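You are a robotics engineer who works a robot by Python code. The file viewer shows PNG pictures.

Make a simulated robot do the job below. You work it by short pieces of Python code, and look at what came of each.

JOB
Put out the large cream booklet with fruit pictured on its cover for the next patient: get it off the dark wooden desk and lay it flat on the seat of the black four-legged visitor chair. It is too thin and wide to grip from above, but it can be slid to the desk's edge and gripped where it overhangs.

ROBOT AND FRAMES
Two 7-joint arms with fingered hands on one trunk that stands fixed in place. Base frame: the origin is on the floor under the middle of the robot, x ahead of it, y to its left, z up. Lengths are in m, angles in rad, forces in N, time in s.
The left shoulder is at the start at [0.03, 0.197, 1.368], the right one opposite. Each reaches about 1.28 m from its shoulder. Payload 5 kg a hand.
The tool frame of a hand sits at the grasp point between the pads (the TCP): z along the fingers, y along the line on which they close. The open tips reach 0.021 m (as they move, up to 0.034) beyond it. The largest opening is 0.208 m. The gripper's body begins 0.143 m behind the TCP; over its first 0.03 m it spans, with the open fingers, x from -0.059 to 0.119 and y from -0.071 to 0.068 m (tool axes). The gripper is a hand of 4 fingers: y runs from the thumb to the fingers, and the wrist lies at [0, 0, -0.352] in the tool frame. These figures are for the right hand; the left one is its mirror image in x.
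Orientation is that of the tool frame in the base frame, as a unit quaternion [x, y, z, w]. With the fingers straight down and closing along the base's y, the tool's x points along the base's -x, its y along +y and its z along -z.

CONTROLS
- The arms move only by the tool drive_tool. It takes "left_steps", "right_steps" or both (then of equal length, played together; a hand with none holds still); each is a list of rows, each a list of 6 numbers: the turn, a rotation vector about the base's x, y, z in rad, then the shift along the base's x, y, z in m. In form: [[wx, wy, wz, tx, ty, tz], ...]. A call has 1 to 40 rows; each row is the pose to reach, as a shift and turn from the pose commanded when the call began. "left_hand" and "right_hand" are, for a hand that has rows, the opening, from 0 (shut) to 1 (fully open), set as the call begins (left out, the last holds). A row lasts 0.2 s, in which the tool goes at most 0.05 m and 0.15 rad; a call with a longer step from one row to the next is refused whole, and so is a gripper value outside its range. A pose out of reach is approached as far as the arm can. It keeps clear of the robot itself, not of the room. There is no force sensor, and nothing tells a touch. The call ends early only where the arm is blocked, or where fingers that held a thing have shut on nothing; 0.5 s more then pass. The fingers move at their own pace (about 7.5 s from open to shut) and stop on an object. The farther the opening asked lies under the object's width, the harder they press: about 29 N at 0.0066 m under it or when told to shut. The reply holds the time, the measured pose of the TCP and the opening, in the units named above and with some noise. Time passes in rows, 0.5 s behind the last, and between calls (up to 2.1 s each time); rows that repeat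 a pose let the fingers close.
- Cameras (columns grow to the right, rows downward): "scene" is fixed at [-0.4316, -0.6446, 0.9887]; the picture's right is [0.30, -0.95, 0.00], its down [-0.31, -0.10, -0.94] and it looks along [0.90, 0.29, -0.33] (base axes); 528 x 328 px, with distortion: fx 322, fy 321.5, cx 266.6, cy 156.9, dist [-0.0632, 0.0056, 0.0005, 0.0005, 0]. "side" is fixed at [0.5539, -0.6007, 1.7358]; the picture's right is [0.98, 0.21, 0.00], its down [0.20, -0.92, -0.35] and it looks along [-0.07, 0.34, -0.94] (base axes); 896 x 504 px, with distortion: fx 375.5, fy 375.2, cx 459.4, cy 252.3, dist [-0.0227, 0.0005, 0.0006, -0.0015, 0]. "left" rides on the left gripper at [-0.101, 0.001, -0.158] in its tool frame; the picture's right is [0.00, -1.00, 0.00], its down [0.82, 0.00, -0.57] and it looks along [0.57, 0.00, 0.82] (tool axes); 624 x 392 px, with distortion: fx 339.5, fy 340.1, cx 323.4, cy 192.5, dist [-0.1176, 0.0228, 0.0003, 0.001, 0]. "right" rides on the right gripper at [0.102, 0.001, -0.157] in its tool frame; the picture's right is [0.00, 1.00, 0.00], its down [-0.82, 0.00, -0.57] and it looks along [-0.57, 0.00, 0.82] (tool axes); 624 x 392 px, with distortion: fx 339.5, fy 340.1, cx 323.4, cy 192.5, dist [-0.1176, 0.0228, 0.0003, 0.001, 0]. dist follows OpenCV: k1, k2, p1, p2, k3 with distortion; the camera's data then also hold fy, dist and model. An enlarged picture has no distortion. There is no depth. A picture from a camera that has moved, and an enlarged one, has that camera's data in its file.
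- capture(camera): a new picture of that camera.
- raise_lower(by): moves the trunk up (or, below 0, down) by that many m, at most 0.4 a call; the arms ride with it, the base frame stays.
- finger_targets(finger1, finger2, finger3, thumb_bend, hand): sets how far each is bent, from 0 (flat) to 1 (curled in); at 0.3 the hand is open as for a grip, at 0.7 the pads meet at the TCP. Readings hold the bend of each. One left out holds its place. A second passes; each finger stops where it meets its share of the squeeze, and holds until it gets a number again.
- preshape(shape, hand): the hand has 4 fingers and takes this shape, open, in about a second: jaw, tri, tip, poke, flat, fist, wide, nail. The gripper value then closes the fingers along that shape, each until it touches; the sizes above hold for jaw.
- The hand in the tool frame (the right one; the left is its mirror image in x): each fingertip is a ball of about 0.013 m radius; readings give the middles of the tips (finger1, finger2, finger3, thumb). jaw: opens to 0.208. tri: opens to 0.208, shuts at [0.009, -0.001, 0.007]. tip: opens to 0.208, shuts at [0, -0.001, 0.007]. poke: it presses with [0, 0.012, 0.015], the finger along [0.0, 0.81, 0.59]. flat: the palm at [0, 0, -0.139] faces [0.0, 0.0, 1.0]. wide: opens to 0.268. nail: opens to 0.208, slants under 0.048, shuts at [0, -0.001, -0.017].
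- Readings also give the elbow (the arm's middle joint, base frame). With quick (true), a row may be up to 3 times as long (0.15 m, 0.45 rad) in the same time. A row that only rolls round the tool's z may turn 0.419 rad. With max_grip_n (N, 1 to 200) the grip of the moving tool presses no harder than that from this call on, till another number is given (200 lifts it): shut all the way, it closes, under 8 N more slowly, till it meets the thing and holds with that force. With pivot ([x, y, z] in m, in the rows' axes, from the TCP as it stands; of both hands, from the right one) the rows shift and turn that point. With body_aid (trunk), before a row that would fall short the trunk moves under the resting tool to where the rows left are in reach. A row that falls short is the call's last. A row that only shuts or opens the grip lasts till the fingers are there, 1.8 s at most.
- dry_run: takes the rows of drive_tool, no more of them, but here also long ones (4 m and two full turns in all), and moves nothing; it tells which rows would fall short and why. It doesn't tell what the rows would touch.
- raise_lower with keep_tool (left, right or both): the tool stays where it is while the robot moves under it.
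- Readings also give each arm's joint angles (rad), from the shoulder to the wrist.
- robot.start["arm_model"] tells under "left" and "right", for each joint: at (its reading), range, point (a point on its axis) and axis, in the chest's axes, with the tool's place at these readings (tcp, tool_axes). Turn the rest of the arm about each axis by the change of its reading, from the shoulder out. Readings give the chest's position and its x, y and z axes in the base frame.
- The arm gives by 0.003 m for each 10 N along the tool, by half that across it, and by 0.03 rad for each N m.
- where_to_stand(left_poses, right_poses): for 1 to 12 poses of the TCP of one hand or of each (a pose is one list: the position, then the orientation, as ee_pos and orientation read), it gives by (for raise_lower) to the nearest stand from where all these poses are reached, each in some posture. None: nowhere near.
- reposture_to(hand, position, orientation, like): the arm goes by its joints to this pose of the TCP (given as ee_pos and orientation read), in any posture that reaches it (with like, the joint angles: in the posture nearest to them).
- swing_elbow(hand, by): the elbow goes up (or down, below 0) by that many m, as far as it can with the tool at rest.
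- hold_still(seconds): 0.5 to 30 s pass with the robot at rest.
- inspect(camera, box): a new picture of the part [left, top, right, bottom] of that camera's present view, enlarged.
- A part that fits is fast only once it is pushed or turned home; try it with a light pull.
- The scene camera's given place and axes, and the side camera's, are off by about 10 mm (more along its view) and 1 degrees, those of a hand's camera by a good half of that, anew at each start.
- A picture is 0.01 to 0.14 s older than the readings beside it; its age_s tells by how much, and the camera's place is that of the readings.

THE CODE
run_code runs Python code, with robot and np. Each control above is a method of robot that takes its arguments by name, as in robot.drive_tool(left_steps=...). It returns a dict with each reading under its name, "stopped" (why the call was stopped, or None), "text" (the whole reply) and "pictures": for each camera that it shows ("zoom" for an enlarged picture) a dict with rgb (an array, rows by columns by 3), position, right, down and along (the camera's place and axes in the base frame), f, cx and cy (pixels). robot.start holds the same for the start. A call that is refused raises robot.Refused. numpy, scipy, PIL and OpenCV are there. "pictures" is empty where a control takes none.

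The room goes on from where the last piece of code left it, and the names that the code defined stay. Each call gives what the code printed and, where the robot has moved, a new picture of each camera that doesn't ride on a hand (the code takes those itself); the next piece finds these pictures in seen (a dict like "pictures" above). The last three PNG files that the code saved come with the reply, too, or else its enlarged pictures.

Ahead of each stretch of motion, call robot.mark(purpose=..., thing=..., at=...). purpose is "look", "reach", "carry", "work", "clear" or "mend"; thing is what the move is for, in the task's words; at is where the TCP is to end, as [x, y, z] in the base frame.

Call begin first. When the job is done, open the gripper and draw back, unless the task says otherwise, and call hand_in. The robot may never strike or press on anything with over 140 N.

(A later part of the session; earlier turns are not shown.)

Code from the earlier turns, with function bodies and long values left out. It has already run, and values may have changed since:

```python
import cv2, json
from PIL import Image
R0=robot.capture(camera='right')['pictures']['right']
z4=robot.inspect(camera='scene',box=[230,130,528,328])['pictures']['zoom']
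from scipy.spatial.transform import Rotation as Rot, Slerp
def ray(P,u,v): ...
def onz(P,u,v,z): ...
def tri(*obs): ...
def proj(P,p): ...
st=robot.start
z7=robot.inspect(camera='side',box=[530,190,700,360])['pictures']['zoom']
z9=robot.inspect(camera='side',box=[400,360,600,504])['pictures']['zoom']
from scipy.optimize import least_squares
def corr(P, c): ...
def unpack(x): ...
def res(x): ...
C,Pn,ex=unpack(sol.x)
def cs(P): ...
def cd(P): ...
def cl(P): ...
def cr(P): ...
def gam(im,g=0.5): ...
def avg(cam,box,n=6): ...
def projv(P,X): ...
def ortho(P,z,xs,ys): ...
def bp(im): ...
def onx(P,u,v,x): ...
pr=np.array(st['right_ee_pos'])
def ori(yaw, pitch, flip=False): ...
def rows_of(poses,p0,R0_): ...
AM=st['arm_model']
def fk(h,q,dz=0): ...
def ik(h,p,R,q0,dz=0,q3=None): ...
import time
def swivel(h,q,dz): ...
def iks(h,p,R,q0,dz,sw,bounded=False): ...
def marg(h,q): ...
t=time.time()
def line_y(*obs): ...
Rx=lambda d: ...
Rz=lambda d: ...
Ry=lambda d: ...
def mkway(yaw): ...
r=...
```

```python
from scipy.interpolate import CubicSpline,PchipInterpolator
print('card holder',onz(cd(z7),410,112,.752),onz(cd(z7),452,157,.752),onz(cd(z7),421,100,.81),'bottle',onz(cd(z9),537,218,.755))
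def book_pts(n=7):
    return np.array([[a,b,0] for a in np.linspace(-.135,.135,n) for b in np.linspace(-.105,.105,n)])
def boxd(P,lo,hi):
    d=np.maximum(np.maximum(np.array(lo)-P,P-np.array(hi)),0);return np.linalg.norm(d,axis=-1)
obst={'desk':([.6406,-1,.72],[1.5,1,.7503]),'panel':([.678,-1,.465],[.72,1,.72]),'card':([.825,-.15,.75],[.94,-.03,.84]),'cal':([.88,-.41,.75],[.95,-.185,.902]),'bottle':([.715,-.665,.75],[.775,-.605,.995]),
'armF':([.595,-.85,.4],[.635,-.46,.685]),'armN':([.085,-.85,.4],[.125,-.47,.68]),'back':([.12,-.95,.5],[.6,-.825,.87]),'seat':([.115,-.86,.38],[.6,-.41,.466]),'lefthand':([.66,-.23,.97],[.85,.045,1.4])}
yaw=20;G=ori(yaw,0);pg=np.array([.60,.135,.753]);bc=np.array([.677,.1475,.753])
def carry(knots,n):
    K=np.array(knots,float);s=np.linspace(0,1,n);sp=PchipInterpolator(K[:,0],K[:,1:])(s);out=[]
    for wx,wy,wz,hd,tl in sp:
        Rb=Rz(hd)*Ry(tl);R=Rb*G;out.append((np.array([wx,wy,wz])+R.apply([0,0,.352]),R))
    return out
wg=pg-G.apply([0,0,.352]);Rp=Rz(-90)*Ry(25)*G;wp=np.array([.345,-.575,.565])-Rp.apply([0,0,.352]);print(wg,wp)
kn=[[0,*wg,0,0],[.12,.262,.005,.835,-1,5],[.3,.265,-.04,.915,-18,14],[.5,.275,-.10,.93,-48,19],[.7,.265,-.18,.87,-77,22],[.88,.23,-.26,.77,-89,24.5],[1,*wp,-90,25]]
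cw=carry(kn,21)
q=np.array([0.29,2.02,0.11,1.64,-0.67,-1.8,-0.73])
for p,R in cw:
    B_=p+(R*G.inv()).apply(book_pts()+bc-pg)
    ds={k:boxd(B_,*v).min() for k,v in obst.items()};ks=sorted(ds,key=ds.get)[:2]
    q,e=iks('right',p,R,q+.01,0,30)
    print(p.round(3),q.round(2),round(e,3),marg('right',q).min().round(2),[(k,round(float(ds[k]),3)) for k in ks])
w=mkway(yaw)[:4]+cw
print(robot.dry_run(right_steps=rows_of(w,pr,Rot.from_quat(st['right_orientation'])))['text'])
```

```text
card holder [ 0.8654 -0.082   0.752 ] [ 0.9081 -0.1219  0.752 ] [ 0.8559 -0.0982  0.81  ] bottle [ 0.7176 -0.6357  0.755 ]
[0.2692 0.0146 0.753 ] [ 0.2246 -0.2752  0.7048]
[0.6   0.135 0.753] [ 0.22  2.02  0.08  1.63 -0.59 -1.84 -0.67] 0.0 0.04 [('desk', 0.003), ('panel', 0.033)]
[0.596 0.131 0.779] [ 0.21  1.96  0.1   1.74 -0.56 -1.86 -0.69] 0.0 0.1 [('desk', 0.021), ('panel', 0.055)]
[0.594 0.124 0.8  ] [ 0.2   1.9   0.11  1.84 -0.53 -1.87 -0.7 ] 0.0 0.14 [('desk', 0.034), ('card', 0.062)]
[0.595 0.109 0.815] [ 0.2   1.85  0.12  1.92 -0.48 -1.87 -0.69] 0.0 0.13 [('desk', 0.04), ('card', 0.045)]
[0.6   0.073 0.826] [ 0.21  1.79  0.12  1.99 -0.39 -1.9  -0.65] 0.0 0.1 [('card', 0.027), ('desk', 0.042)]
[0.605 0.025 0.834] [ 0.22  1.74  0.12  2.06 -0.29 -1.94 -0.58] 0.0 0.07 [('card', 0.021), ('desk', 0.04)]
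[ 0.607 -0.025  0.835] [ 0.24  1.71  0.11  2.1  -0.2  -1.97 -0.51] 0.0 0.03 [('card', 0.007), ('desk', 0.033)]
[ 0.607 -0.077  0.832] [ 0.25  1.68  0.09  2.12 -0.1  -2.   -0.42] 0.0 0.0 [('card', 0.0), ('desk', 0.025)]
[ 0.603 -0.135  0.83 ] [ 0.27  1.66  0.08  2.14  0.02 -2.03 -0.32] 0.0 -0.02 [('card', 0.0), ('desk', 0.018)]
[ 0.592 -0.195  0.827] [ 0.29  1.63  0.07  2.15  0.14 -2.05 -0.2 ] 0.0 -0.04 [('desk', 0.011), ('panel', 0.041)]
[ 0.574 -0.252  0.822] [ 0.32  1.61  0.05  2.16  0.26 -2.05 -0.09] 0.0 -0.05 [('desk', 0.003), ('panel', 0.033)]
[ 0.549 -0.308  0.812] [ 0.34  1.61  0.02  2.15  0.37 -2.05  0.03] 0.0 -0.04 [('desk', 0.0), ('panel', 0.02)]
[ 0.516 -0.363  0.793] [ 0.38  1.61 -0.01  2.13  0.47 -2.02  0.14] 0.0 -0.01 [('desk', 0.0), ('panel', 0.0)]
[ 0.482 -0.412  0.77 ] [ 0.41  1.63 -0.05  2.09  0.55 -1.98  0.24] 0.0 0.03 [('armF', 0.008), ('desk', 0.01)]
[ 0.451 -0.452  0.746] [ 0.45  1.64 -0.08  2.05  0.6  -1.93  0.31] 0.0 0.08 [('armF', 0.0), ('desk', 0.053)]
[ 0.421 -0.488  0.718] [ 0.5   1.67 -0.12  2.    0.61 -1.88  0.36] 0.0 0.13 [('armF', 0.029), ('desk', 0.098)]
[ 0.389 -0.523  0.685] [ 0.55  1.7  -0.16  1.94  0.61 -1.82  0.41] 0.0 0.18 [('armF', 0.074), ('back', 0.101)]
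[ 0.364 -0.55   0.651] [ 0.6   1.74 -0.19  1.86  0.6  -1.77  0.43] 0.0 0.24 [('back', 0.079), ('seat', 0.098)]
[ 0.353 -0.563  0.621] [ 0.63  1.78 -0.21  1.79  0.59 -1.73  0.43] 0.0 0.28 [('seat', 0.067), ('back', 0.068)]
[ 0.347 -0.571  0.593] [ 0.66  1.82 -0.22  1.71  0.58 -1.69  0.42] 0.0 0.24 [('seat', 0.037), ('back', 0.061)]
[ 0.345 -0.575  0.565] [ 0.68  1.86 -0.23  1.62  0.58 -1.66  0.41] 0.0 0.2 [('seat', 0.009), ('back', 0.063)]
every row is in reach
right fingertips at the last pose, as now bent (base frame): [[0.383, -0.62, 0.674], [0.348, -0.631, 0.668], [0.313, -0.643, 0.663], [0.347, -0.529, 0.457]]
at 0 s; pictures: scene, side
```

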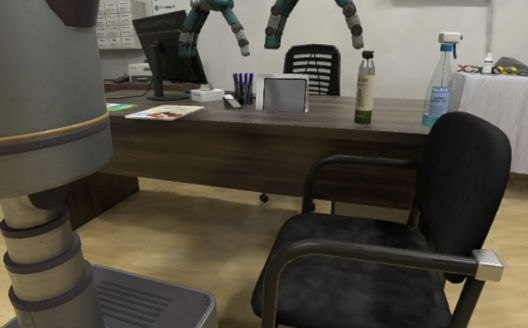

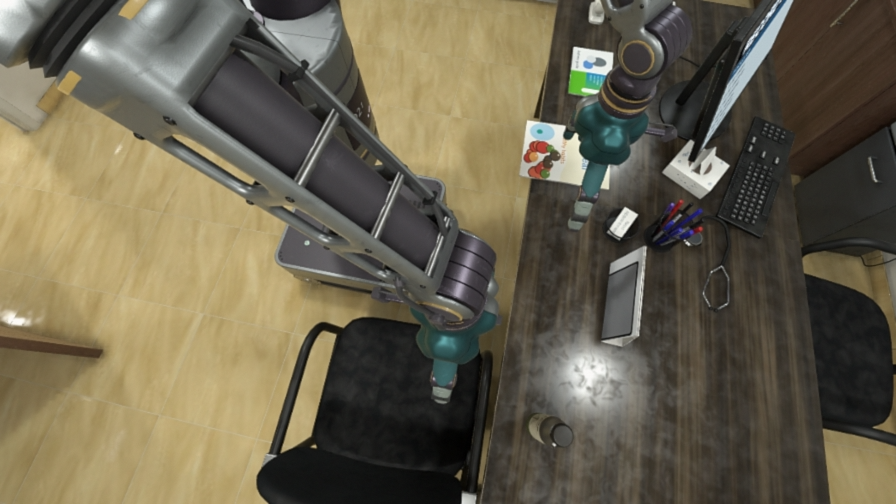

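```python
obst['card']=([.85,-.14,.75],[.95,-.03,.84])
def sboxd(P,lo,hi):
    q_=np.maximum(np.array(lo)-P,P-np.array(hi));return np.linalg.norm(np.maximum(q_,0),axis=-1)+np.minimum(q_.max(-1),0)
from scipy.special import comb
def bez(Cp,s):
    n=len(Cp)-1;return np.array([comb(n,i)*s**i*(1-s)**(n-i) for i in range(n+1)]).T@Cp
def plan_carry(qa,qb,Bt,Nt,dz=0,nc=4,rmin=.265):
    s=np.linspace(0,1,21)
    def f(x):
        Cp=np.vstack([qa,x.reshape(nc,7),qb]);Q=bez(Cp,s);r=list(.03*np.diff(Cp,axis=0).ravel())+list(.03*np.diff(Cp,2,axis=0).ravel())
        for si,q in zip(s[1:-1],Q[1:-1]):
            p,R,pts=fk('right',q,dz);B_=p+Bt@R.T;n=R@Nt
            ramp=min(1,si/.2,(1-si)/.2)
            for k,v in obst.items(): r.append(20*max(0,(.055*ramp if k in('desk','seat','panel') else .065)-sboxd(B_,*v).min()))
            r.append(20*max(0,rmin-np.hypot(*pts[5][:2])))
            r+=list(2*np.maximum(0,.15*ramp-marg('right',q)))
            r.append(2*max(0,np.arccos(min(1,n[2]))-.5));r+=list(.05*n[:2])
        return r
    x0=np.linspace(qa,qb,nc+2)[1:-1]+[0,-.4,0,.6,0,0,0]
    so=least_squares(f,x0.ravel(),max_nfev=40)
    return np.vstack([qa,so.x.reshape(nc,7),qb]),so.cost
yaw=25;G=ori(yaw,0);pg=np.array([.60,.132,.753])
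Bt=G.inv().apply(book_pts()+bc-pg);Nt=np.array([0,1.,0])
qa,_=iks('right',pg,G,np.array([0.3,2.,0.1,1.64,-0.67,-1.8,-0.73]),0,32)
qb,_=iks('right',np.array([.345,-.56,.57]),Rz(-90)*Ry(25)*G,np.array([.68,1.86,-.23,1.62,.58,-1.66,.41]),0,32)
Cp,c=plan_carry(qa,qb,Bt,Nt);print(c)
cw=[]
for q in bez(Cp,np.linspace(0,1,21)):
    p,R,pts=fk('right',q);B_=p+Bt@R.T;R=Rot.from_matrix(R);cw.append((p,R))
    ds={k:boxd(B_,*v).min() for k,v in obst.items()};ks=sorted(ds,key=ds.get)[:2]
    print(p.round(3),(R*G.inv()).as_euler('ZYX',degrees=True).round(0),pts[5].round(2),round(swivel('right',q,0)),marg('right',q).min().round(2),[(k,round(float(ds[k]),3)) for k in ks])
w=mkway(yaw)[:4]+cw
print(robot.dry_run(right_steps=rows_of(w,pr,Rot.from_quat(st['right_orientation'])))['text'])
```

```text
0.02328996518600318
[0.6   0.132 0.753] [ 0.  0. -0.] [ 0.28 -0.02  0.75] 32 0.08 [('desk', 0.003), ('panel', 0.033)]
[0.592 0.102 0.821] [-3. 12. -0.] [ 0.27 -0.03  0.89] 24 0.21 [('desk', 0.025), ('card', 0.064)]
[0.582 0.045 0.866] [-12.  20.  -5.] [ 0.26 -0.04  0.99] 19 0.19 [('desk', 0.033), ('card', 0.078)]
[ 0.576 -0.027  0.897] [-24.  23. -12.] [ 0.26 -0.05  1.05] 16 0.18 [('desk', 0.041), ('card', 0.067)]
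[ 0.572 -0.101  0.919] [-37.  23. -17.] [ 0.27 -0.05  1.08] 15 0.13 [('desk', 0.054), ('card', 0.064)]
[ 0.566 -0.168  0.934] [-51.  21. -20.] [ 0.28 -0.04  1.09] 16 0.14 [('desk', 0.069), ('lefthand', 0.075)]
[ 0.555 -0.223  0.94 ] [-63.  19. -22.] [ 0.3  -0.03  1.09] 17 0.18 [('lefthand', 0.065), ('desk', 0.079)]
[ 0.54  -0.267  0.937] [-75.  17. -21.] [ 0.33 -0.02  1.08] 19 0.18 [('lefthand', 0.065), ('desk', 0.082)]
[ 0.522 -0.299  0.927] [-85.  16. -21.] [ 0.36 -0.02  1.07] 21 0.18 [('lefthand', 0.075), ('desk', 0.076)]
[ 0.503 -0.324  0.911] [-94.  16. -20.] [ 0.38 -0.02  1.05] 24 0.18 [('desk', 0.073), ('lefthand', 0.099)]
[ 0.484 -0.347  0.89 ] [-101.   16.  -19.] [ 0.4  -0.03  1.02] 27 0.18 [('desk', 0.093), ('armF', 0.116)]
[ 0.467 -0.368  0.867] [-107.   16.  -18.] [ 0.42 -0.04  1.  ] 30 0.17 [('desk', 0.101), ('armF', 0.116)]
[ 0.449 -0.392  0.841] [-110.   15.  -17.] [ 0.42 -0.06  0.97] 32 0.16 [('desk', 0.095), ('armF', 0.118)]
[ 0.43  -0.418  0.814] [-112.   15.  -15.] [ 0.41 -0.09  0.93] 35 0.16 [('desk', 0.092), ('armF', 0.111)]
[ 0.411 -0.445  0.785] [-113.   15.  -14.] [ 0.39 -0.11  0.9 ] 36 0.15 [('desk', 0.1), ('armF', 0.102)]
[ 0.39  -0.472  0.755] [-112.   15.  -12.] [ 0.37 -0.14  0.87] 38 0.15 [('armF', 0.094), ('armN', 0.112)]
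[ 0.37  -0.498  0.723] [-110.   16.  -11.] [ 0.33 -0.17  0.84] 38 0.15 [('armN', 0.091), ('armF', 0.098)]
[ 0.351 -0.521  0.689] [-107.   17.   -9.] [ 0.3  -0.19  0.81] 38 0.16 [('armN', 0.081), ('back', 0.082)]
[ 0.337 -0.539  0.651] [-103.   19.   -7.] [ 0.26 -0.22  0.77] 37 0.18 [('back', 0.069), ('armN', 0.08)]
[ 0.332 -0.553  0.612] [-97.  22.  -4.] [ 0.22 -0.24  0.74] 35 0.22 [('seat', 0.058), ('back', 0.065)]
[ 0.345 -0.56   0.57 ] [-90.  25.  -0.] [ 0.2  -0.27  0.7 ] 32 0.18 [('seat', 0.014), ('back', 0.075)]
every row is in reach
right fingertips at the last pose, as now bent (base frame): [[0.382, -0.602, 0.68], [0.349, -0.616, 0.673], [0.315, -0.63, 0.667], [0.347, -0.514, 0.462]]
at 0 s; pictures: scene, side
```

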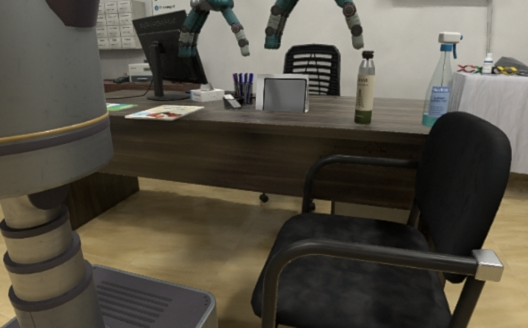

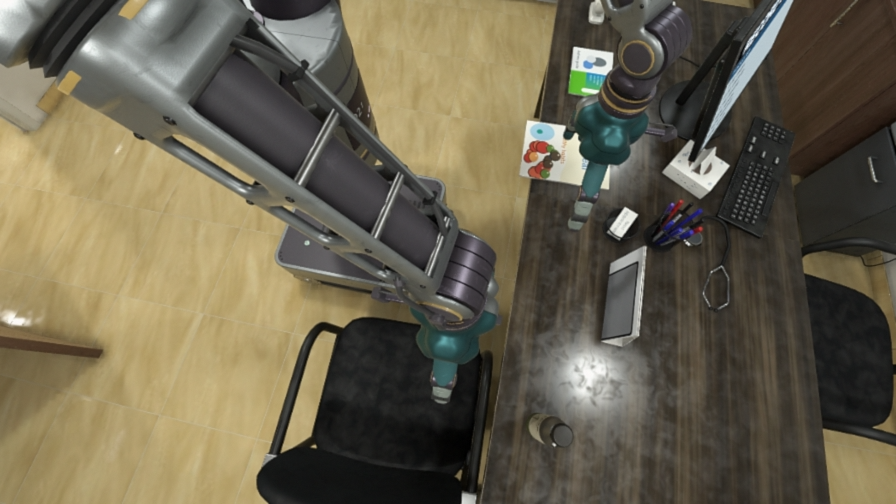

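```python
def tipyz(w,thumb=False):
    y=.013+w/2;z=.021-.013*((y-.065)/.052)**2
    return (-(y+.002),z-.002) if thumb else (y,z)
def hand_balls(w):
    out=[]
    for x,th in((.037,0),(0,0),(-.037,0),(0,1)):
        sg=-1 if th else 1;y,z=tipyz(w,th);t=np.array([abs(y),z]);d=t-[.003,.034];b=np.array([.049,-.141])
        L=np.linalg.norm(d-b);u=(d-b)/L;a=min(.08,(.08**2-.054**2+L*L)/(2*L));m=b+u*a+np.array([u[1],-u[0]])*np.sqrt(max(0,.08**2-a*a))
        for p,q,r in((b,m,.018),(m,d,.016),(d,t,.013)):
            for s in np.linspace(0,1,5):
                c=p+(q-p)*s;out.append([x,sg*c[0],c[1],r+.002*th])
    for x in(-.033,0,.033):
        for y in(-.04,0,.04):
            for z in(-.168,-.2):out.append([x,y,z,.032])
    out+=[[.102,0,-.16,.025],[0,0,-.26,.055],[0,0,-.31,.055],[0,0,-.352,.07]]
    return np.array(out)
def clear(p,R,w,ob):
    H=hand_balls(w);P=np.array(p)+R.apply(H[:,:3])
    ds={k:(sboxd(P,*v)-H[:,3]).min() for k,v in ob.items()};return [(k,round(float(ds[k]),3)) for k in sorted(ds,key=ds.get)[:3]]
def ease(n,a=.25,b=.3):
    t=(np.arange(n)+.5)/n;v=np.minimum(1,np.minimum(t/a if a else 1,(1-t)/b if b else 1));return np.cumsum(v)/v.sum()
def retime(fn,n,a=.25,b=.3):
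    s=np.linspace(0,1,201);P=[fn(x) for x in s]
    d=[np.hypot(np.linalg.norm(P[i+1][0]-P[i][0])/.05,(P[i+1][1]*P[i][1].inv()).magnitude()/.15) for i in range(200)]
    c=np.r_[0,np.cumsum(d)];return [fn(x) for x in np.interp(ease(n,a,b)*c[-1],c,s)]
cmd=[pr.copy(),Rot.from_quat([0,1,0,0])]
def steps(poses):
    P=[tuple(cmd)]+list(poses);return max(np.linalg.norm(b[0]-a[0]) for a,b in zip(P,P[1:])),max((b[1]*a[1].inv()).magnitude() for a,b in zip(P,P[1:]))
def go(poses,**kw):
    r=robot.drive_tool(right_steps=rows_of(poses,*cmd),**kw)
    if r['stopped'] is None: cmd[0],cmd[1]=np.array(poses[-1][0]),poses[-1][1]
    rep(r);return r
def rep(r):
    p=np.array(r['right_ee_pos']);R=Rot.from_quat(r['right_orientation'])
    print('stopped',r['stopped'],'t',r['time'],'pos',p,'err',p-cmd[0],(R*cmd[1].inv()).as_rotvec(),'w',r['right_gripper_width'],'bend',r['right_bend'])
    print(' q',r['right_joint angles'],'elbow',r['right_elbow'],'chest',r['chest position'],'left',r['left_ee_pos'])
    print(' tips',r['right_fingertips'],'\n world',(p+R.apply(r['right_fingertips'])).round(4).tolist())
Rs=ori(25,35);ws=.7*.208
ps=np.array([.725,.1475,.7563+.013])-Rs.apply([0,*tipyz(ws)]);print(ps)
Cb=np.array([[*pr,90,90],[.50,-.25,.90,60,66],[.47,.04,.75,25,38],[.58,.085,.735,25,35],[*(ps+[0,0,.014]),25,35]])
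def fn(s):
    v=bez(Cb,np.array([s]))[0];return v[:3],ori(v[3],v[4])
reach=retime(fn,27,.2,.35);print(steps(reach))
ob=dict(obst);ob['book']=([.600,.04,.75],[.873,.255,.7563])
for i,(p,R) in enumerate(reach):print(p.round(3),clear(p,R,max(ws,.208-.0277*.2*i),ob))
print(robot.dry_run(right_steps=rows_of(reach+[(ps,Rs),(ps-[.06,0,0],Rs),(pg,G)]+cw[2::2],*cmd))['text'])
```

```text
[0.6664 0.1202 0.7099]
(np.float64(0.03850260999658627), 0.08792483289986815)
[ 0.516 -0.488  1.015] [('lefthand', 0.163), ('bottle', 0.185), ('back', 0.243)]
[ 0.516 -0.479  1.011] [('lefthand', 0.158), ('bottle', 0.188), ('back', 0.249)]
[ 0.515 -0.465  1.004] [('lefthand', 0.148), ('bottle', 0.193), ('desk', 0.248)]
[ 0.513 -0.444  0.994] [('lefthand', 0.134), ('bottle', 0.202), ('desk', 0.24)]
[ 0.511 -0.417  0.981] [('lefthand', 0.117), ('bottle', 0.217), ('desk', 0.23)]
[ 0.509 -0.385  0.965] [('lefthand', 0.098), ('desk', 0.218), ('bottle', 0.238)]
[ 0.507 -0.353  0.949] [('lefthand', 0.083), ('desk', 0.206), ('armF', 0.241)]
[ 0.506 -0.321  0.933] [('lefthand', 0.076), ('desk', 0.194), ('armF', 0.23)]
[ 0.504 -0.289  0.917] [('lefthand', 0.073), ('desk', 0.181), ('panel', 0.223)]
[ 0.503 -0.257  0.901] [('lefthand', 0.074), ('desk', 0.168), ('panel', 0.211)]
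[ 0.503 -0.224  0.885] [('lefthand', 0.077), ('desk', 0.156), ('panel', 0.198)]
[ 0.504 -0.192  0.869] [('lefthand', 0.082), ('desk', 0.143), ('panel', 0.186)]
[ 0.505 -0.159  0.853] [('lefthand', 0.087), ('desk', 0.13), ('book', 0.17)]
[ 0.508 -0.127  0.837] [('lefthand', 0.092), ('desk', 0.118), ('book', 0.142)]
[ 0.512 -0.094  0.82 ] [('lefthand', 0.097), ('desk', 0.105), ('book', 0.115)]
[ 0.518 -0.061  0.804] [('book', 0.092), ('desk', 0.092), ('lefthand', 0.103)]
[ 0.526 -0.028  0.788] [('book', 0.071), ('desk', 0.078), ('lefthand', 0.109)]
[0.538 0.005 0.772] [('book', 0.054), ('desk', 0.063), ('panel', 0.106)]
[0.553 0.035 0.759] [('book', 0.043), ('desk', 0.05), ('panel', 0.09)]
[0.571 0.059 0.748] [('book', 0.034), ('desk', 0.04), ('panel', 0.076)]
[0.592 0.079 0.739] [('book', 0.027), ('desk', 0.033), ('panel', 0.064)]
[0.612 0.094 0.733] [('book', 0.022), ('desk', 0.028), ('panel', 0.059)]
[0.631 0.105 0.729] [('book', 0.019), ('desk', 0.025), ('panel', 0.055)]
[0.646 0.112 0.727] [('book', 0.017), ('desk', 0.023), ('panel', 0.05)]
[0.657 0.116 0.725] [('book', 0.015), ('desk', 0.021), ('panel', 0.039)]
[0.664 0.119 0.724] [('book', 0.014), ('desk', 0.02), ('panel', 0.032)]
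[0.666 0.12  0.724] [('book', 0.014), ('desk', 0.02), ('panel', 0.03)]
every row is in reach
right fingertips at the last pose, as now bent (base frame): [[0.382, -0.602, 0.68], [0.349, -0.616, 0.674], [0.315, -0.63, 0.667], [0.347, -0.514, 0.462]]
at 0 s; pictures: scene, side
```

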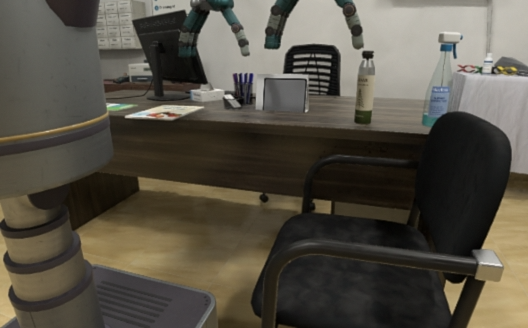

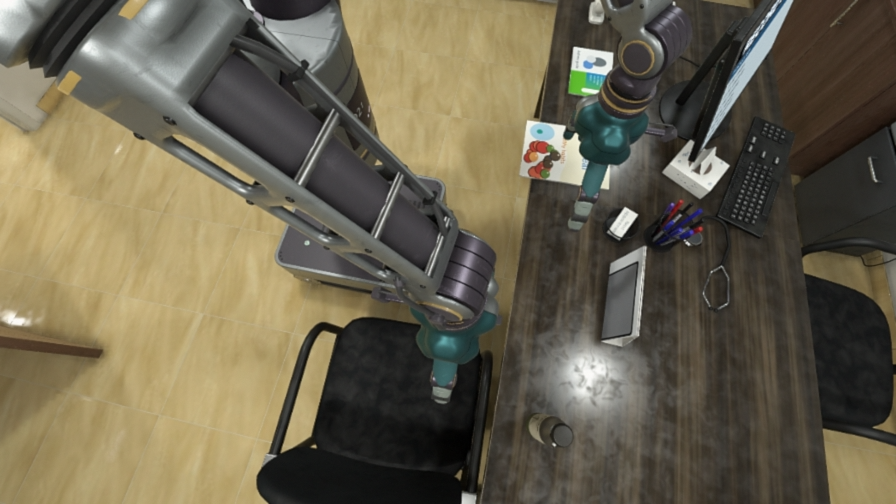

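```python
robot.mark(purpose='reach',thing='large cream booklet',at=list(map(float,ps)))
r=go(reach,right_hand=.7)
R1=robot.capture(camera='right')['pictures']['right'];L1=robot.capture(camera='left')['pictures']['left']
s1=robot.inspect(camera='scene',box=[100,80,230,150])['pictures']['zoom']
def show(P,name,pts=(),k=2,g=1):
    im=np.ascontiguousarray(cv2.resize(gam(P['rgb'],g),None,fx=k,fy=k,interpolation=cv2.INTER_CUBIC))
    for p in pts:
        u=(proj(P,p)+.5)*k-.5;cv2.drawMarker(im,(int(round(u[0])),int(round(u[1]))),(255,0,255),cv2.MARKER_CROSS,9,1)
    Image.fromarray(im).save(name)
def tipsw(r): return np.array(r['right_ee_pos'])+Rot.from_quat(r['right_orientation']).apply(r['right_fingertips'])
pts=[Pn['bNR'],Pn['bNL'],Pn['bFR'],Pn['bFR']+Pn['bNL']-Pn['bNR'],*tipsw(r)]
show(cr(R1),'a.png',pts);show(cl(L1),'b.png',pts);show(cs(s1),'c.png',pts)
```

```text
stopped None t 6.5 pos [0.6656 0.1212 0.7255] err [-0.0008  0.001   0.0016] [0.0046 0.0019 0.0017] w 0.1418 bend [0.42, 0.42, 0.42, 0.43]
 q [0.634, 1.787, 0.546, 1.904, -0.222, -1.068, -1.339] elbow [0.4151, -0.3864, 1.1484] chest [0.0066, -0.0009, 1.3653] left [0.7274, -0.0906, 0.9947]
 tips [[0.0365, 0.085, 0.0098], [-0.0003, 0.0852, 0.0098], [-0.037, 0.086, 0.0086], [-0.0002, -0.0885, 0.0058]] 
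 world [[0.7017, 0.178, 0.7897], [0.7174, 0.1448, 0.7897], [0.7325, 0.1113, 0.7908], [0.6239, 0.1019, 0.6497]]
at 7 s; pictures: scene, side, a.png, b.png, c.png
```

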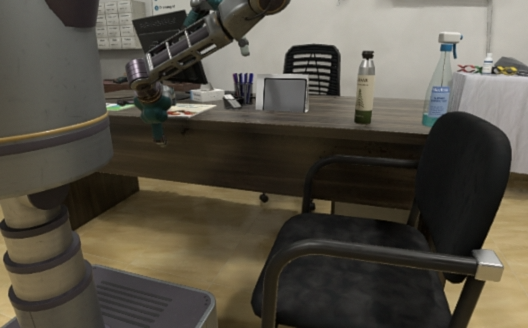

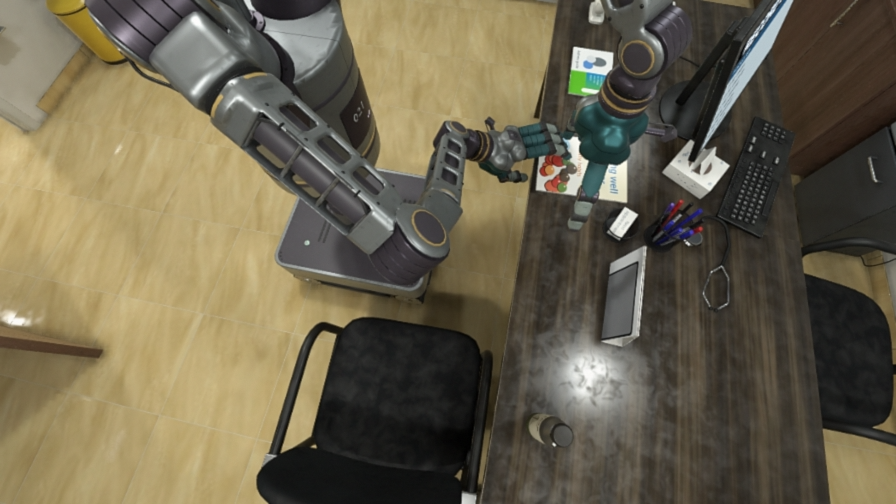

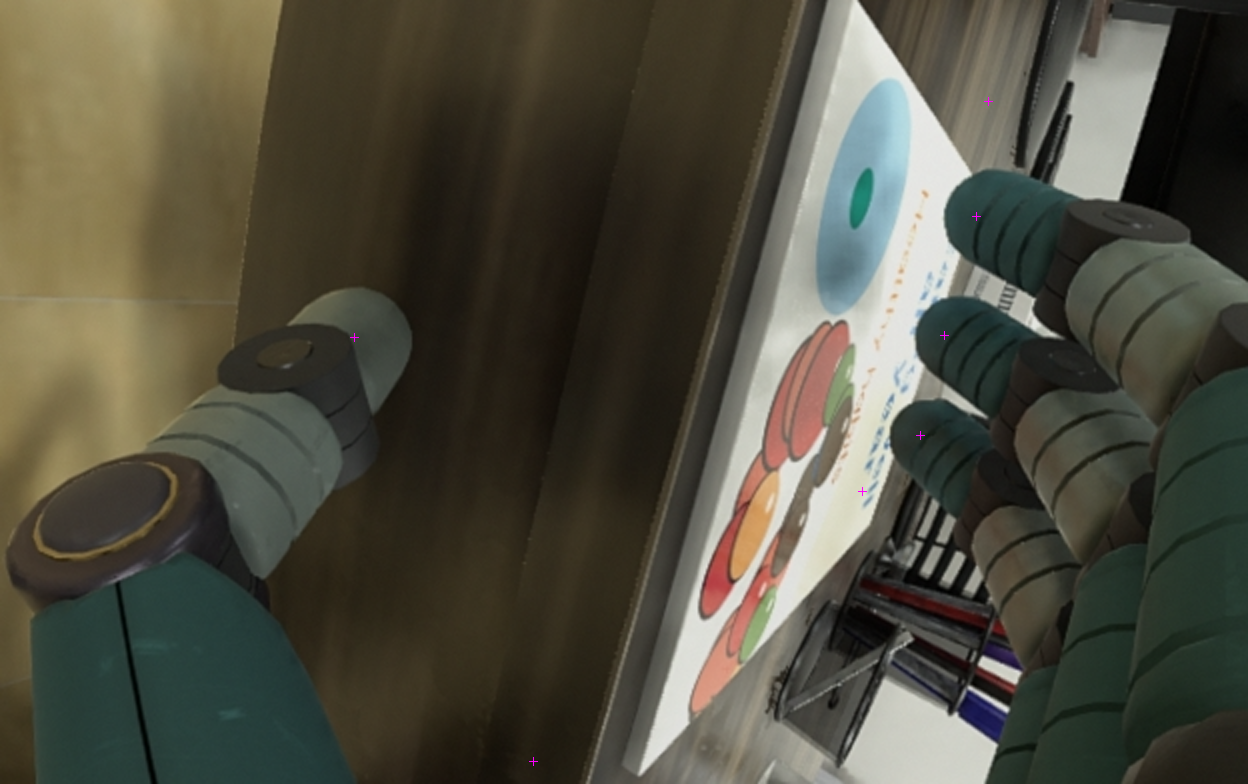

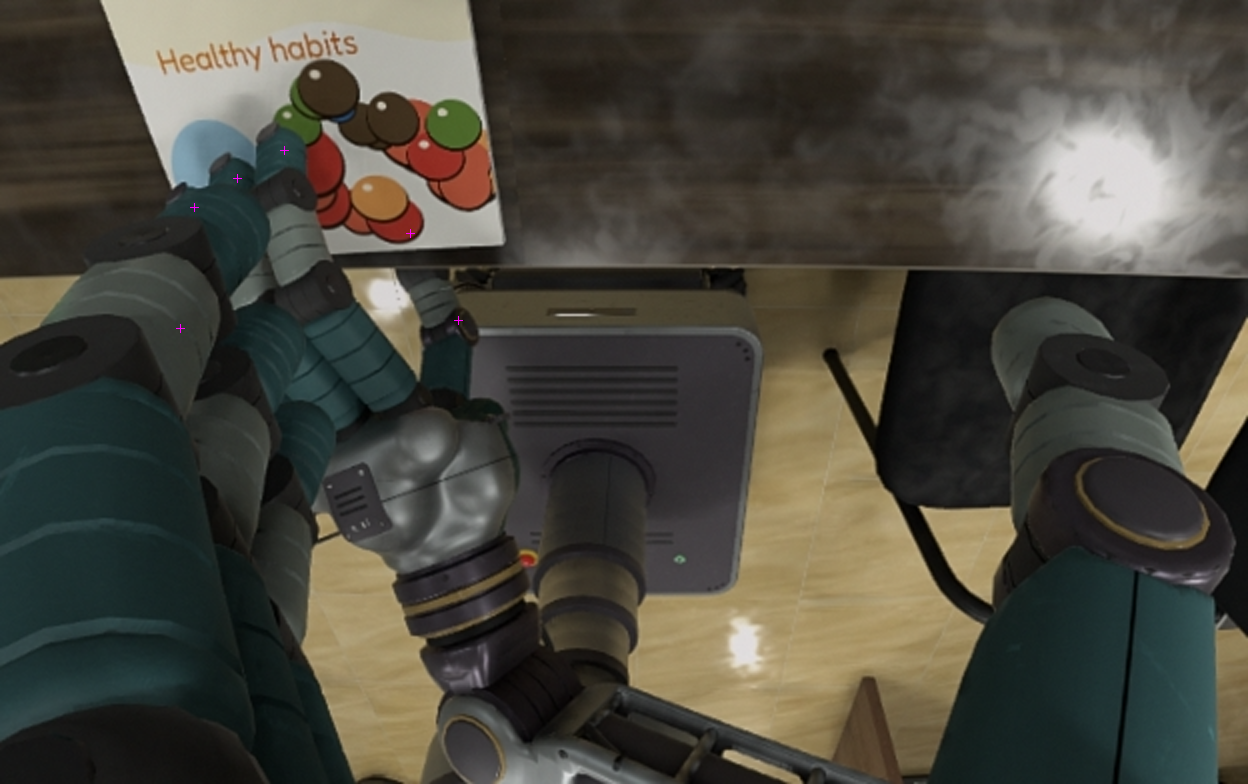

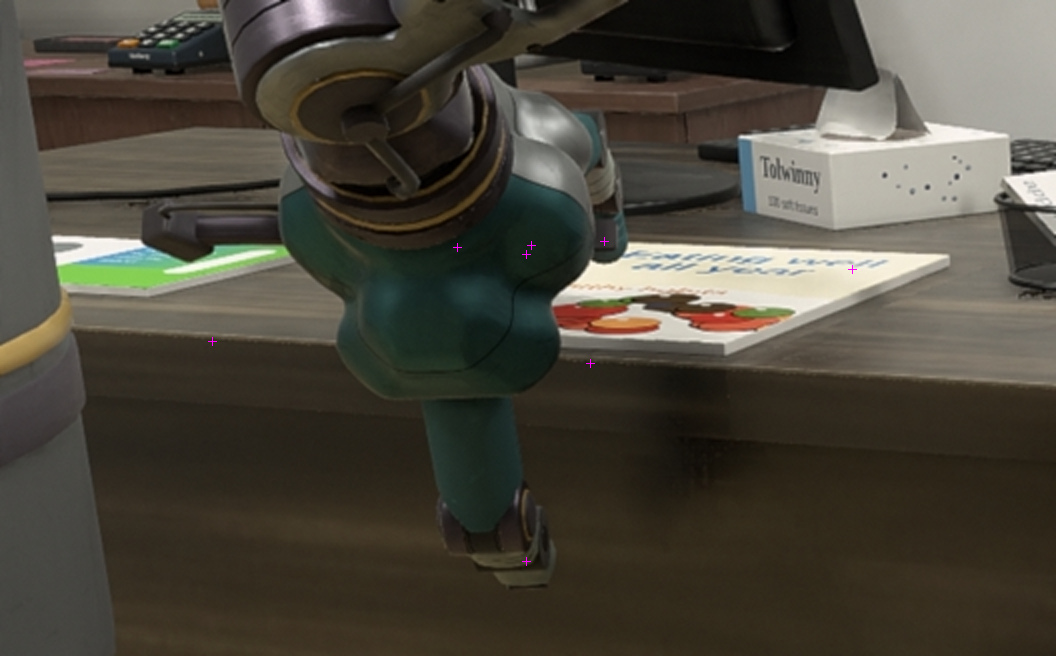

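```python
d1=robot.inspect(camera='side',box=[490,100,650,220])['pictures']['zoom']
show(cd(d1),'a.png',tipsw(r),k=1.5)
print('NR',tri((cr(R1),639.5/2,775/2),(cl(L1),504/2,244/2),(cs(s1),724/2,343/2)),tri((cr(R1),639.5/2,775/2),(cl(L1),504/2,244/2)),tri((cl(L1),504/2,244/2),(cs(s1),724/2,343/2)))
print('L',[onz(cl(L1),u/2,v/2,.7563) for u,v in [(504,244),(469,0),(335,254),(102,0),(168,185),(600,266)]])
print('R',[onz(cr(R1),u/2,v/2,.7563) for u,v in [(639.5,775),(858,0),(870,522),(968,168)]])
print('S',onz(cs(s1),948/2,255/2,.7563))
print('edge',line_y((cr(R1),345,195),(cl(L1),300,133)))
```

```text
NR (array([0.659 , 0.0008, 0.7584]), [0.0018, 0.0007, 0.0017]) (array([0.66  , 0.    , 0.7598]), [0.0005, 0.0005]) (array([0.6589, 0.0014, 0.7567]), [0.0003, 0.0003])
L [array([0.6589, 0.0013, 0.7563]), array([0.8004, 0.0052, 0.7563]), array([0.6538, 0.1145, 0.7563]), array([0.8135, 0.217 , 0.7563]), array([0.7046, 0.2156, 0.7563]), array([ 0.6432, -0.0593,  0.7563])]
R [array([ 0.6696, -0.0101,  0.7563]), array([0.6607, 0.2151, 0.7563]), array([0.9485, 0.0058, 0.7563]), array([0.8726, 0.2218, 0.7563])]
S [0.9301 0.0137 0.7563]
edge [0.6406 0.7507]
at 7 s; pictures: a.png
```

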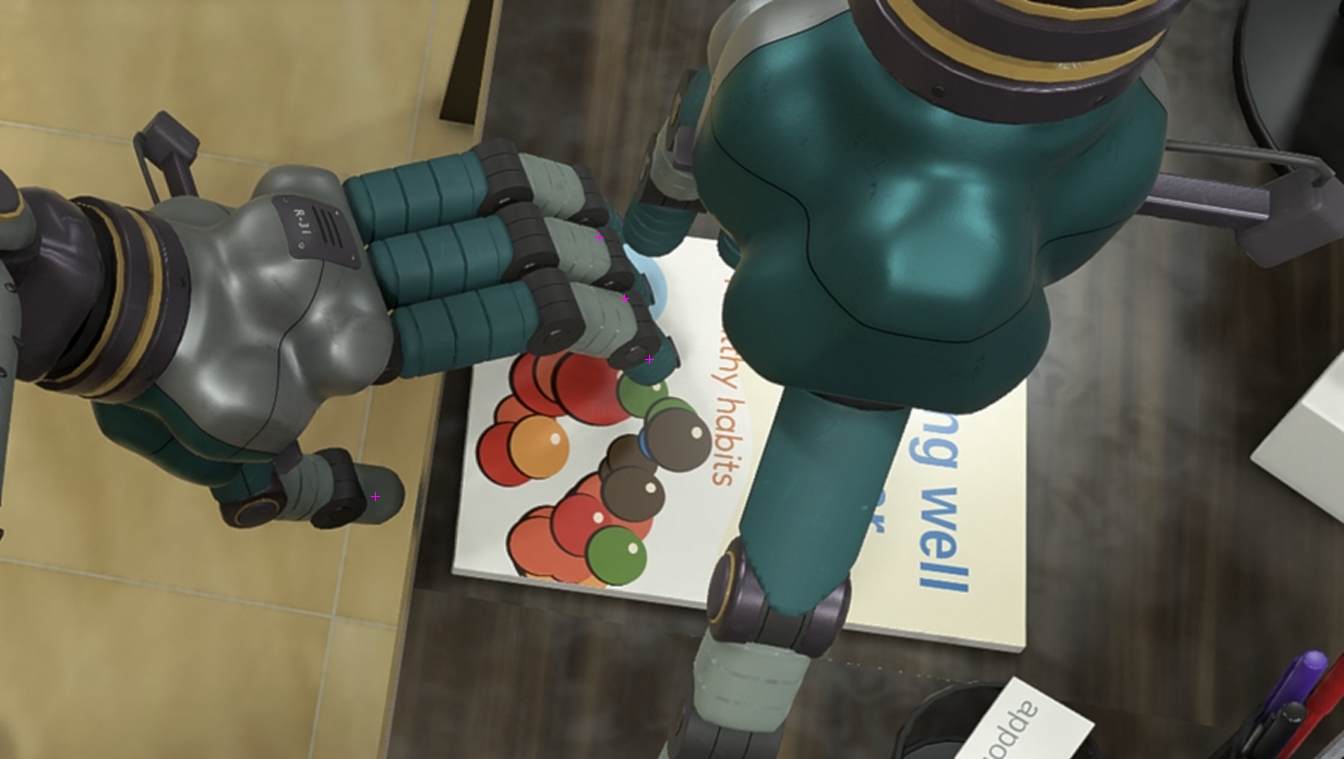

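```python
def cap(cam,n=6):
    rs=[robot.capture(camera=cam) for _ in range(n)];ps_=[r['pictures'][cam] for r in rs];Q=dict(ps_[-1])
    for k in('position','right','down','along'):Q[k]=np.mean([p[k] for p in ps_],0)
    print(cam,'spread',np.std([p['position'] for p in ps_],0),list(rs[0].keys())[:6])
    return Q
R1=cap('right');L1=cap('left')
print(R1['position'],cmd[0]+cmd[1].apply([.102,.001,-.157]),R1['along'],cmd[1].apply([-.57,0,.82]),R1['right'],cmd[1].apply([0,1,0]))
print('NR',tri((cr(R1),639.5/2,775/2),(cl(L1),504/2,244/2)),tri((cr(R1),639.5/2,775/2),(cd(d1),452/1.5,568/1.5)))
print('side',onz(cd(d1),452/1.5,568/1.5,.7563),onz(cd(d1),1025/1.5,647/1.5,.7563),onz(cd(d1),712/1.5,238/1.5,.7563))
print('panel',line_y((cr(R0),400,109.5),(cs(z4),50,96),(cr(R1),254/2,200/2)),line_y((cs(z4),50,96),(cr(R1),254/2,200/2)),onz(cr(R1),254/2,200/2,.469))
def tipyz(w,thumb=False):
    y=.013+w/2
    return (-(y+.002),.006) if thumb else (y,.009)
ob['book']=([.650,0,.75],[.93,.222,.7563])
Rs=ori(25,42);ws=.87*.208
ps=np.array([.772,.111,.7563+.013])-Rs.apply([0,*tipyz(ws)]);print(ps)
Cb=np.array([[*cmd[0],25,35],[*(cmd[0]*.5+ps*.5+[0,0,.012]),25,39],[*(ps+[0,0,.022]),25,42],[*(ps+[0,0,-.002]),25,42]])
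press=retime(fn,9,.25,.6);print(steps(press))
for i,(p,R) in enumerate(press):
    w_=min(ws,.143+.0277*.2*i);print(p.round(3),clear(p,R,w_,ob))
print(robot.dry_run(right_steps=rows_of(press+[(ps-[.11,0,0],Rs),(np.array([.6,.097,.753]),G)],*cmd))['text'])
```

```text
right spread [0. 0. 0.] ['stopped', 'text', 'taken', 'pictures']
left spread [0. 0. 0.] ['stopped', 'text', 'taken', 'pictures']
[0.5054 0.1577 0.8187] [0.5072 0.1585 0.8147] [ 0.849  -0.2321 -0.4747] [ 0.8497 -0.2327 -0.4703] [0.5225 0.2344 0.8198] [0.5198 0.2424 0.8192]
NR (array([0.66  , 0.    , 0.7598]), [0.0005, 0.0005]) (array([ 0.6586, -0.0005,  0.7596]), [0.0009, 0.0009])
side [0.6582 0.0008 0.7563] [0.9284 0.0111 0.7563] [0.7634 0.2156 0.7563]
panel [0.6819 0.4689] [0.6827 0.4685] [0.6824 0.119  0.469 ]
[0.7032 0.0789 0.6984]
(np.float64(0.012743487599311876), 0.028572298154810258)
[0.668 0.118 0.724] [('book', 0.018), ('desk', 0.024), ('panel', 0.036)]
[0.674 0.112 0.723] [('book', 0.019), ('desk', 0.025), ('panel', 0.033)]
[0.682 0.103 0.722] [('book', 0.018), ('desk', 0.024), ('panel', 0.028)]
[0.69  0.094 0.72 ] [('book', 0.016), ('desk', 0.022), ('panel', 0.024)]
[0.697 0.086 0.715] [('book', 0.012), ('desk', 0.018), ('panel', 0.02)]
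[0.701 0.081 0.709] [('book', 0.007), ('desk', 0.013), ('panel', 0.018)]
[0.703 0.079 0.702] [('book', 0.002), ('desk', 0.008), ('panel', 0.019)]
[0.703 0.079 0.698] [('book', -0.001), ('desk', 0.005), ('panel', 0.02)]
[0.703 0.079 0.696] [('book', -0.002), ('desk', 0.004), ('panel', 0.02)]
every row is in reach
right fingertips at the last pose, as now bent (base frame): [[0.592, 0.135, 0.84], [0.608, 0.101, 0.84], [0.624, 0.068, 0.84], [0.605, 0.1, 0.667]]
at 7 s; pictures: scene, side
```

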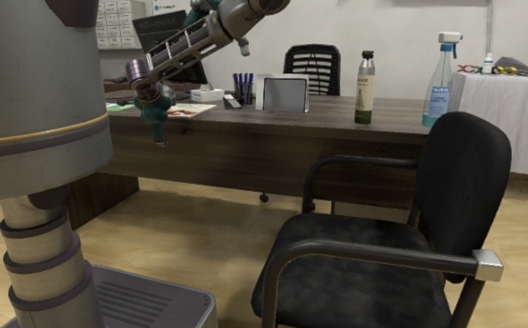

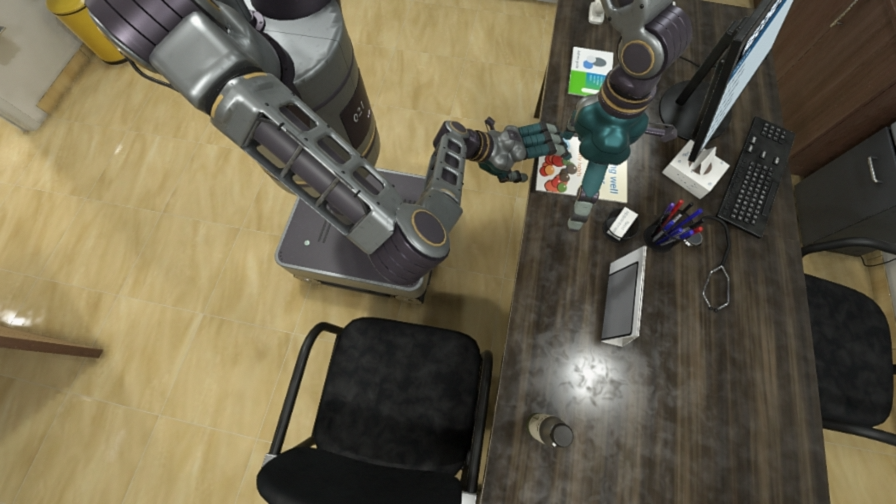

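```python
Cb[-1,2]=ps[2]-.0035
press=retime(fn,9,.25,.6)
robot.mark(purpose='reach',thing='large cream booklet',at=list(map(float,press[-1][0])))
r=go(press,right_hand=.87)
R2=robot.capture(camera='right')['pictures']['right'];L2=robot.capture(camera='left')['pictures']['left']
bk=np.array([[.6585,.001,.7563],[.650,.211,.7563],[.9284,.0115,.7563],[.92,.2215,.7563]])
show(cr(R2),'a.png',[*bk,*tipsw(r)]);show(cl(L2),'b.png',[*bk,*tipsw(r)])
```

```text
stopped None t 8.8 pos [0.703  0.0775 0.698 ] err [-0.0002 -0.0014  0.0031] [ 0.002  -0.0009  0.0016] w 0.1807 bend [0.35, 0.35, 0.35, 0.36]
 q [0.606, 1.707, 0.548, 1.822, -0.045, -0.909, -1.37] elbow [0.4274, -0.3956, 1.1892] chest [0.006, -0.0003, 1.3665] left [0.7274, -0.0906, 0.9948]
 tips [[0.0369, 0.104, 0.009], [0.0004, 0.1045, 0.0085], [-0.0374, 0.1039, 0.0091], [0.001, -0.1066, 0.0062]] 
 world [[0.7564, 0.1431, 0.7694], [0.7718, 0.1101, 0.7701], [0.7879, 0.0758, 0.7692], [0.6422, 0.0503, 0.6145]]
at 9 s; pictures: scene, side, a.png, b.png
```

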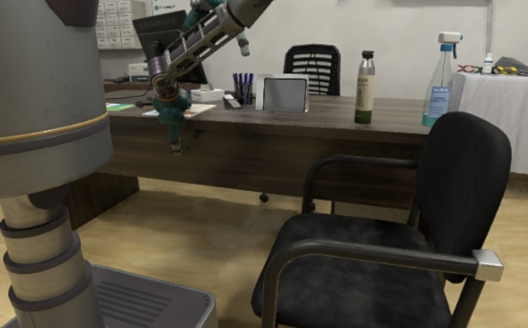

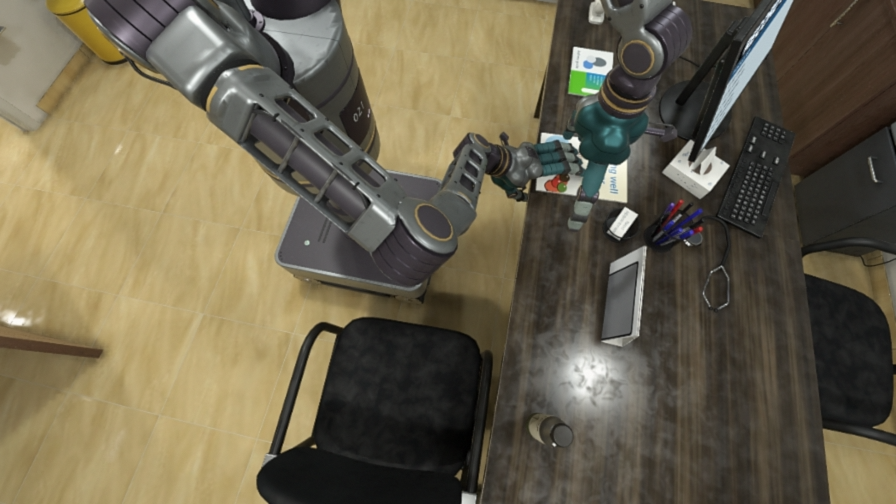

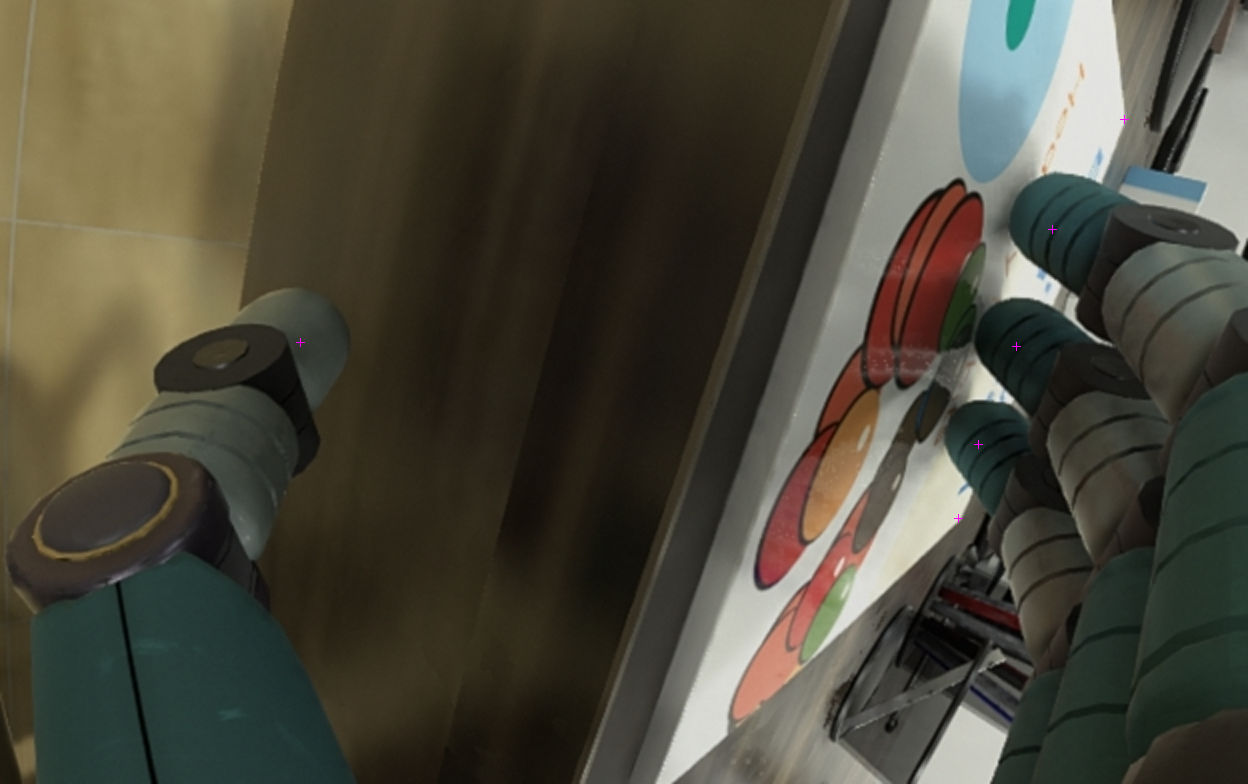

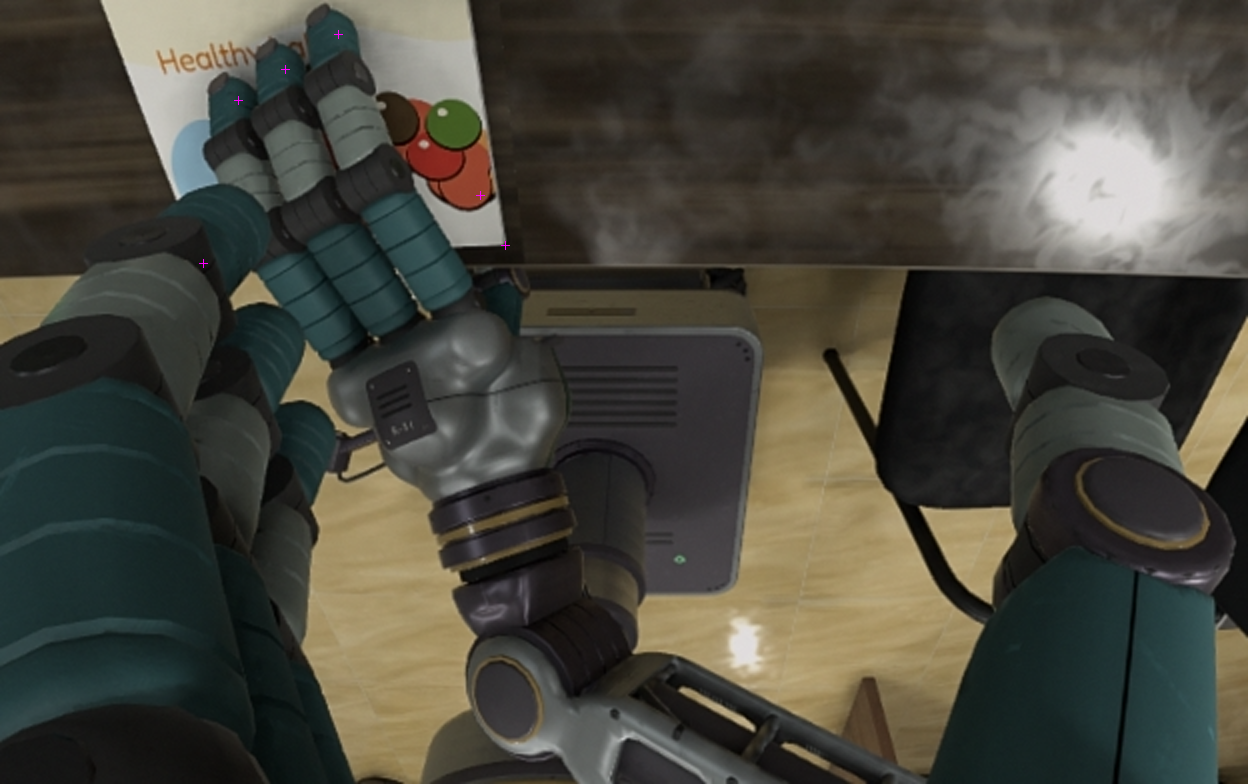

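```python
sl=[(cmd[0]+np.array([-.108,0,0])*s,cmd[1]) for s in ease(11,.3,.35)]
robot.mark(purpose='work',thing='large cream booklet',at=list(map(float,sl[-1][0])))
r=go(sl)
R3=robot.capture(camera='right')['pictures']['right'];L3=robot.capture(camera='left')['pictures']['left']
d3=robot.inspect(camera='side',box=[470,100,630,220])['pictures']['zoom']
b3=bk-[.108,0,0]
show(cr(R3),'a.png',[*b3,*tipsw(r)]);show(cl(L3),'b.png',[*b3,*tipsw(r)]);show(cd(d3),'c.png',b3,k=1.5)
```

```text
stopped None t 11.3 pos [0.595  0.0789 0.6966] err [-0.0002 -0.      0.0017] [0.0034 0.0013 0.0008] w 0.181 bend [0.35, 0.35, 0.35, 0.35]
 q [0.679, 1.754, 0.469, 2.014, -0.157, -1.112, -1.354] elbow [0.4, -0.4125, 1.1553] chest [0.0058, -0.0004, 1.3666] left [0.7274, -0.0907, 0.9947]
 tips [[0.0363, 0.1046, 0.0091], [-0.0001, 0.1032, 0.0079], [-0.0367, 0.1027, 0.0085], [0.001, -0.1066, 0.0062]] 
 world [[0.6493, 0.144, 0.7684], [0.663, 0.1103, 0.768], [0.6786, 0.0772, 0.7671], [0.534, 0.0518, 0.6132]]
at 11 s; pictures: scene, side, a.png, b.png, c.png
```

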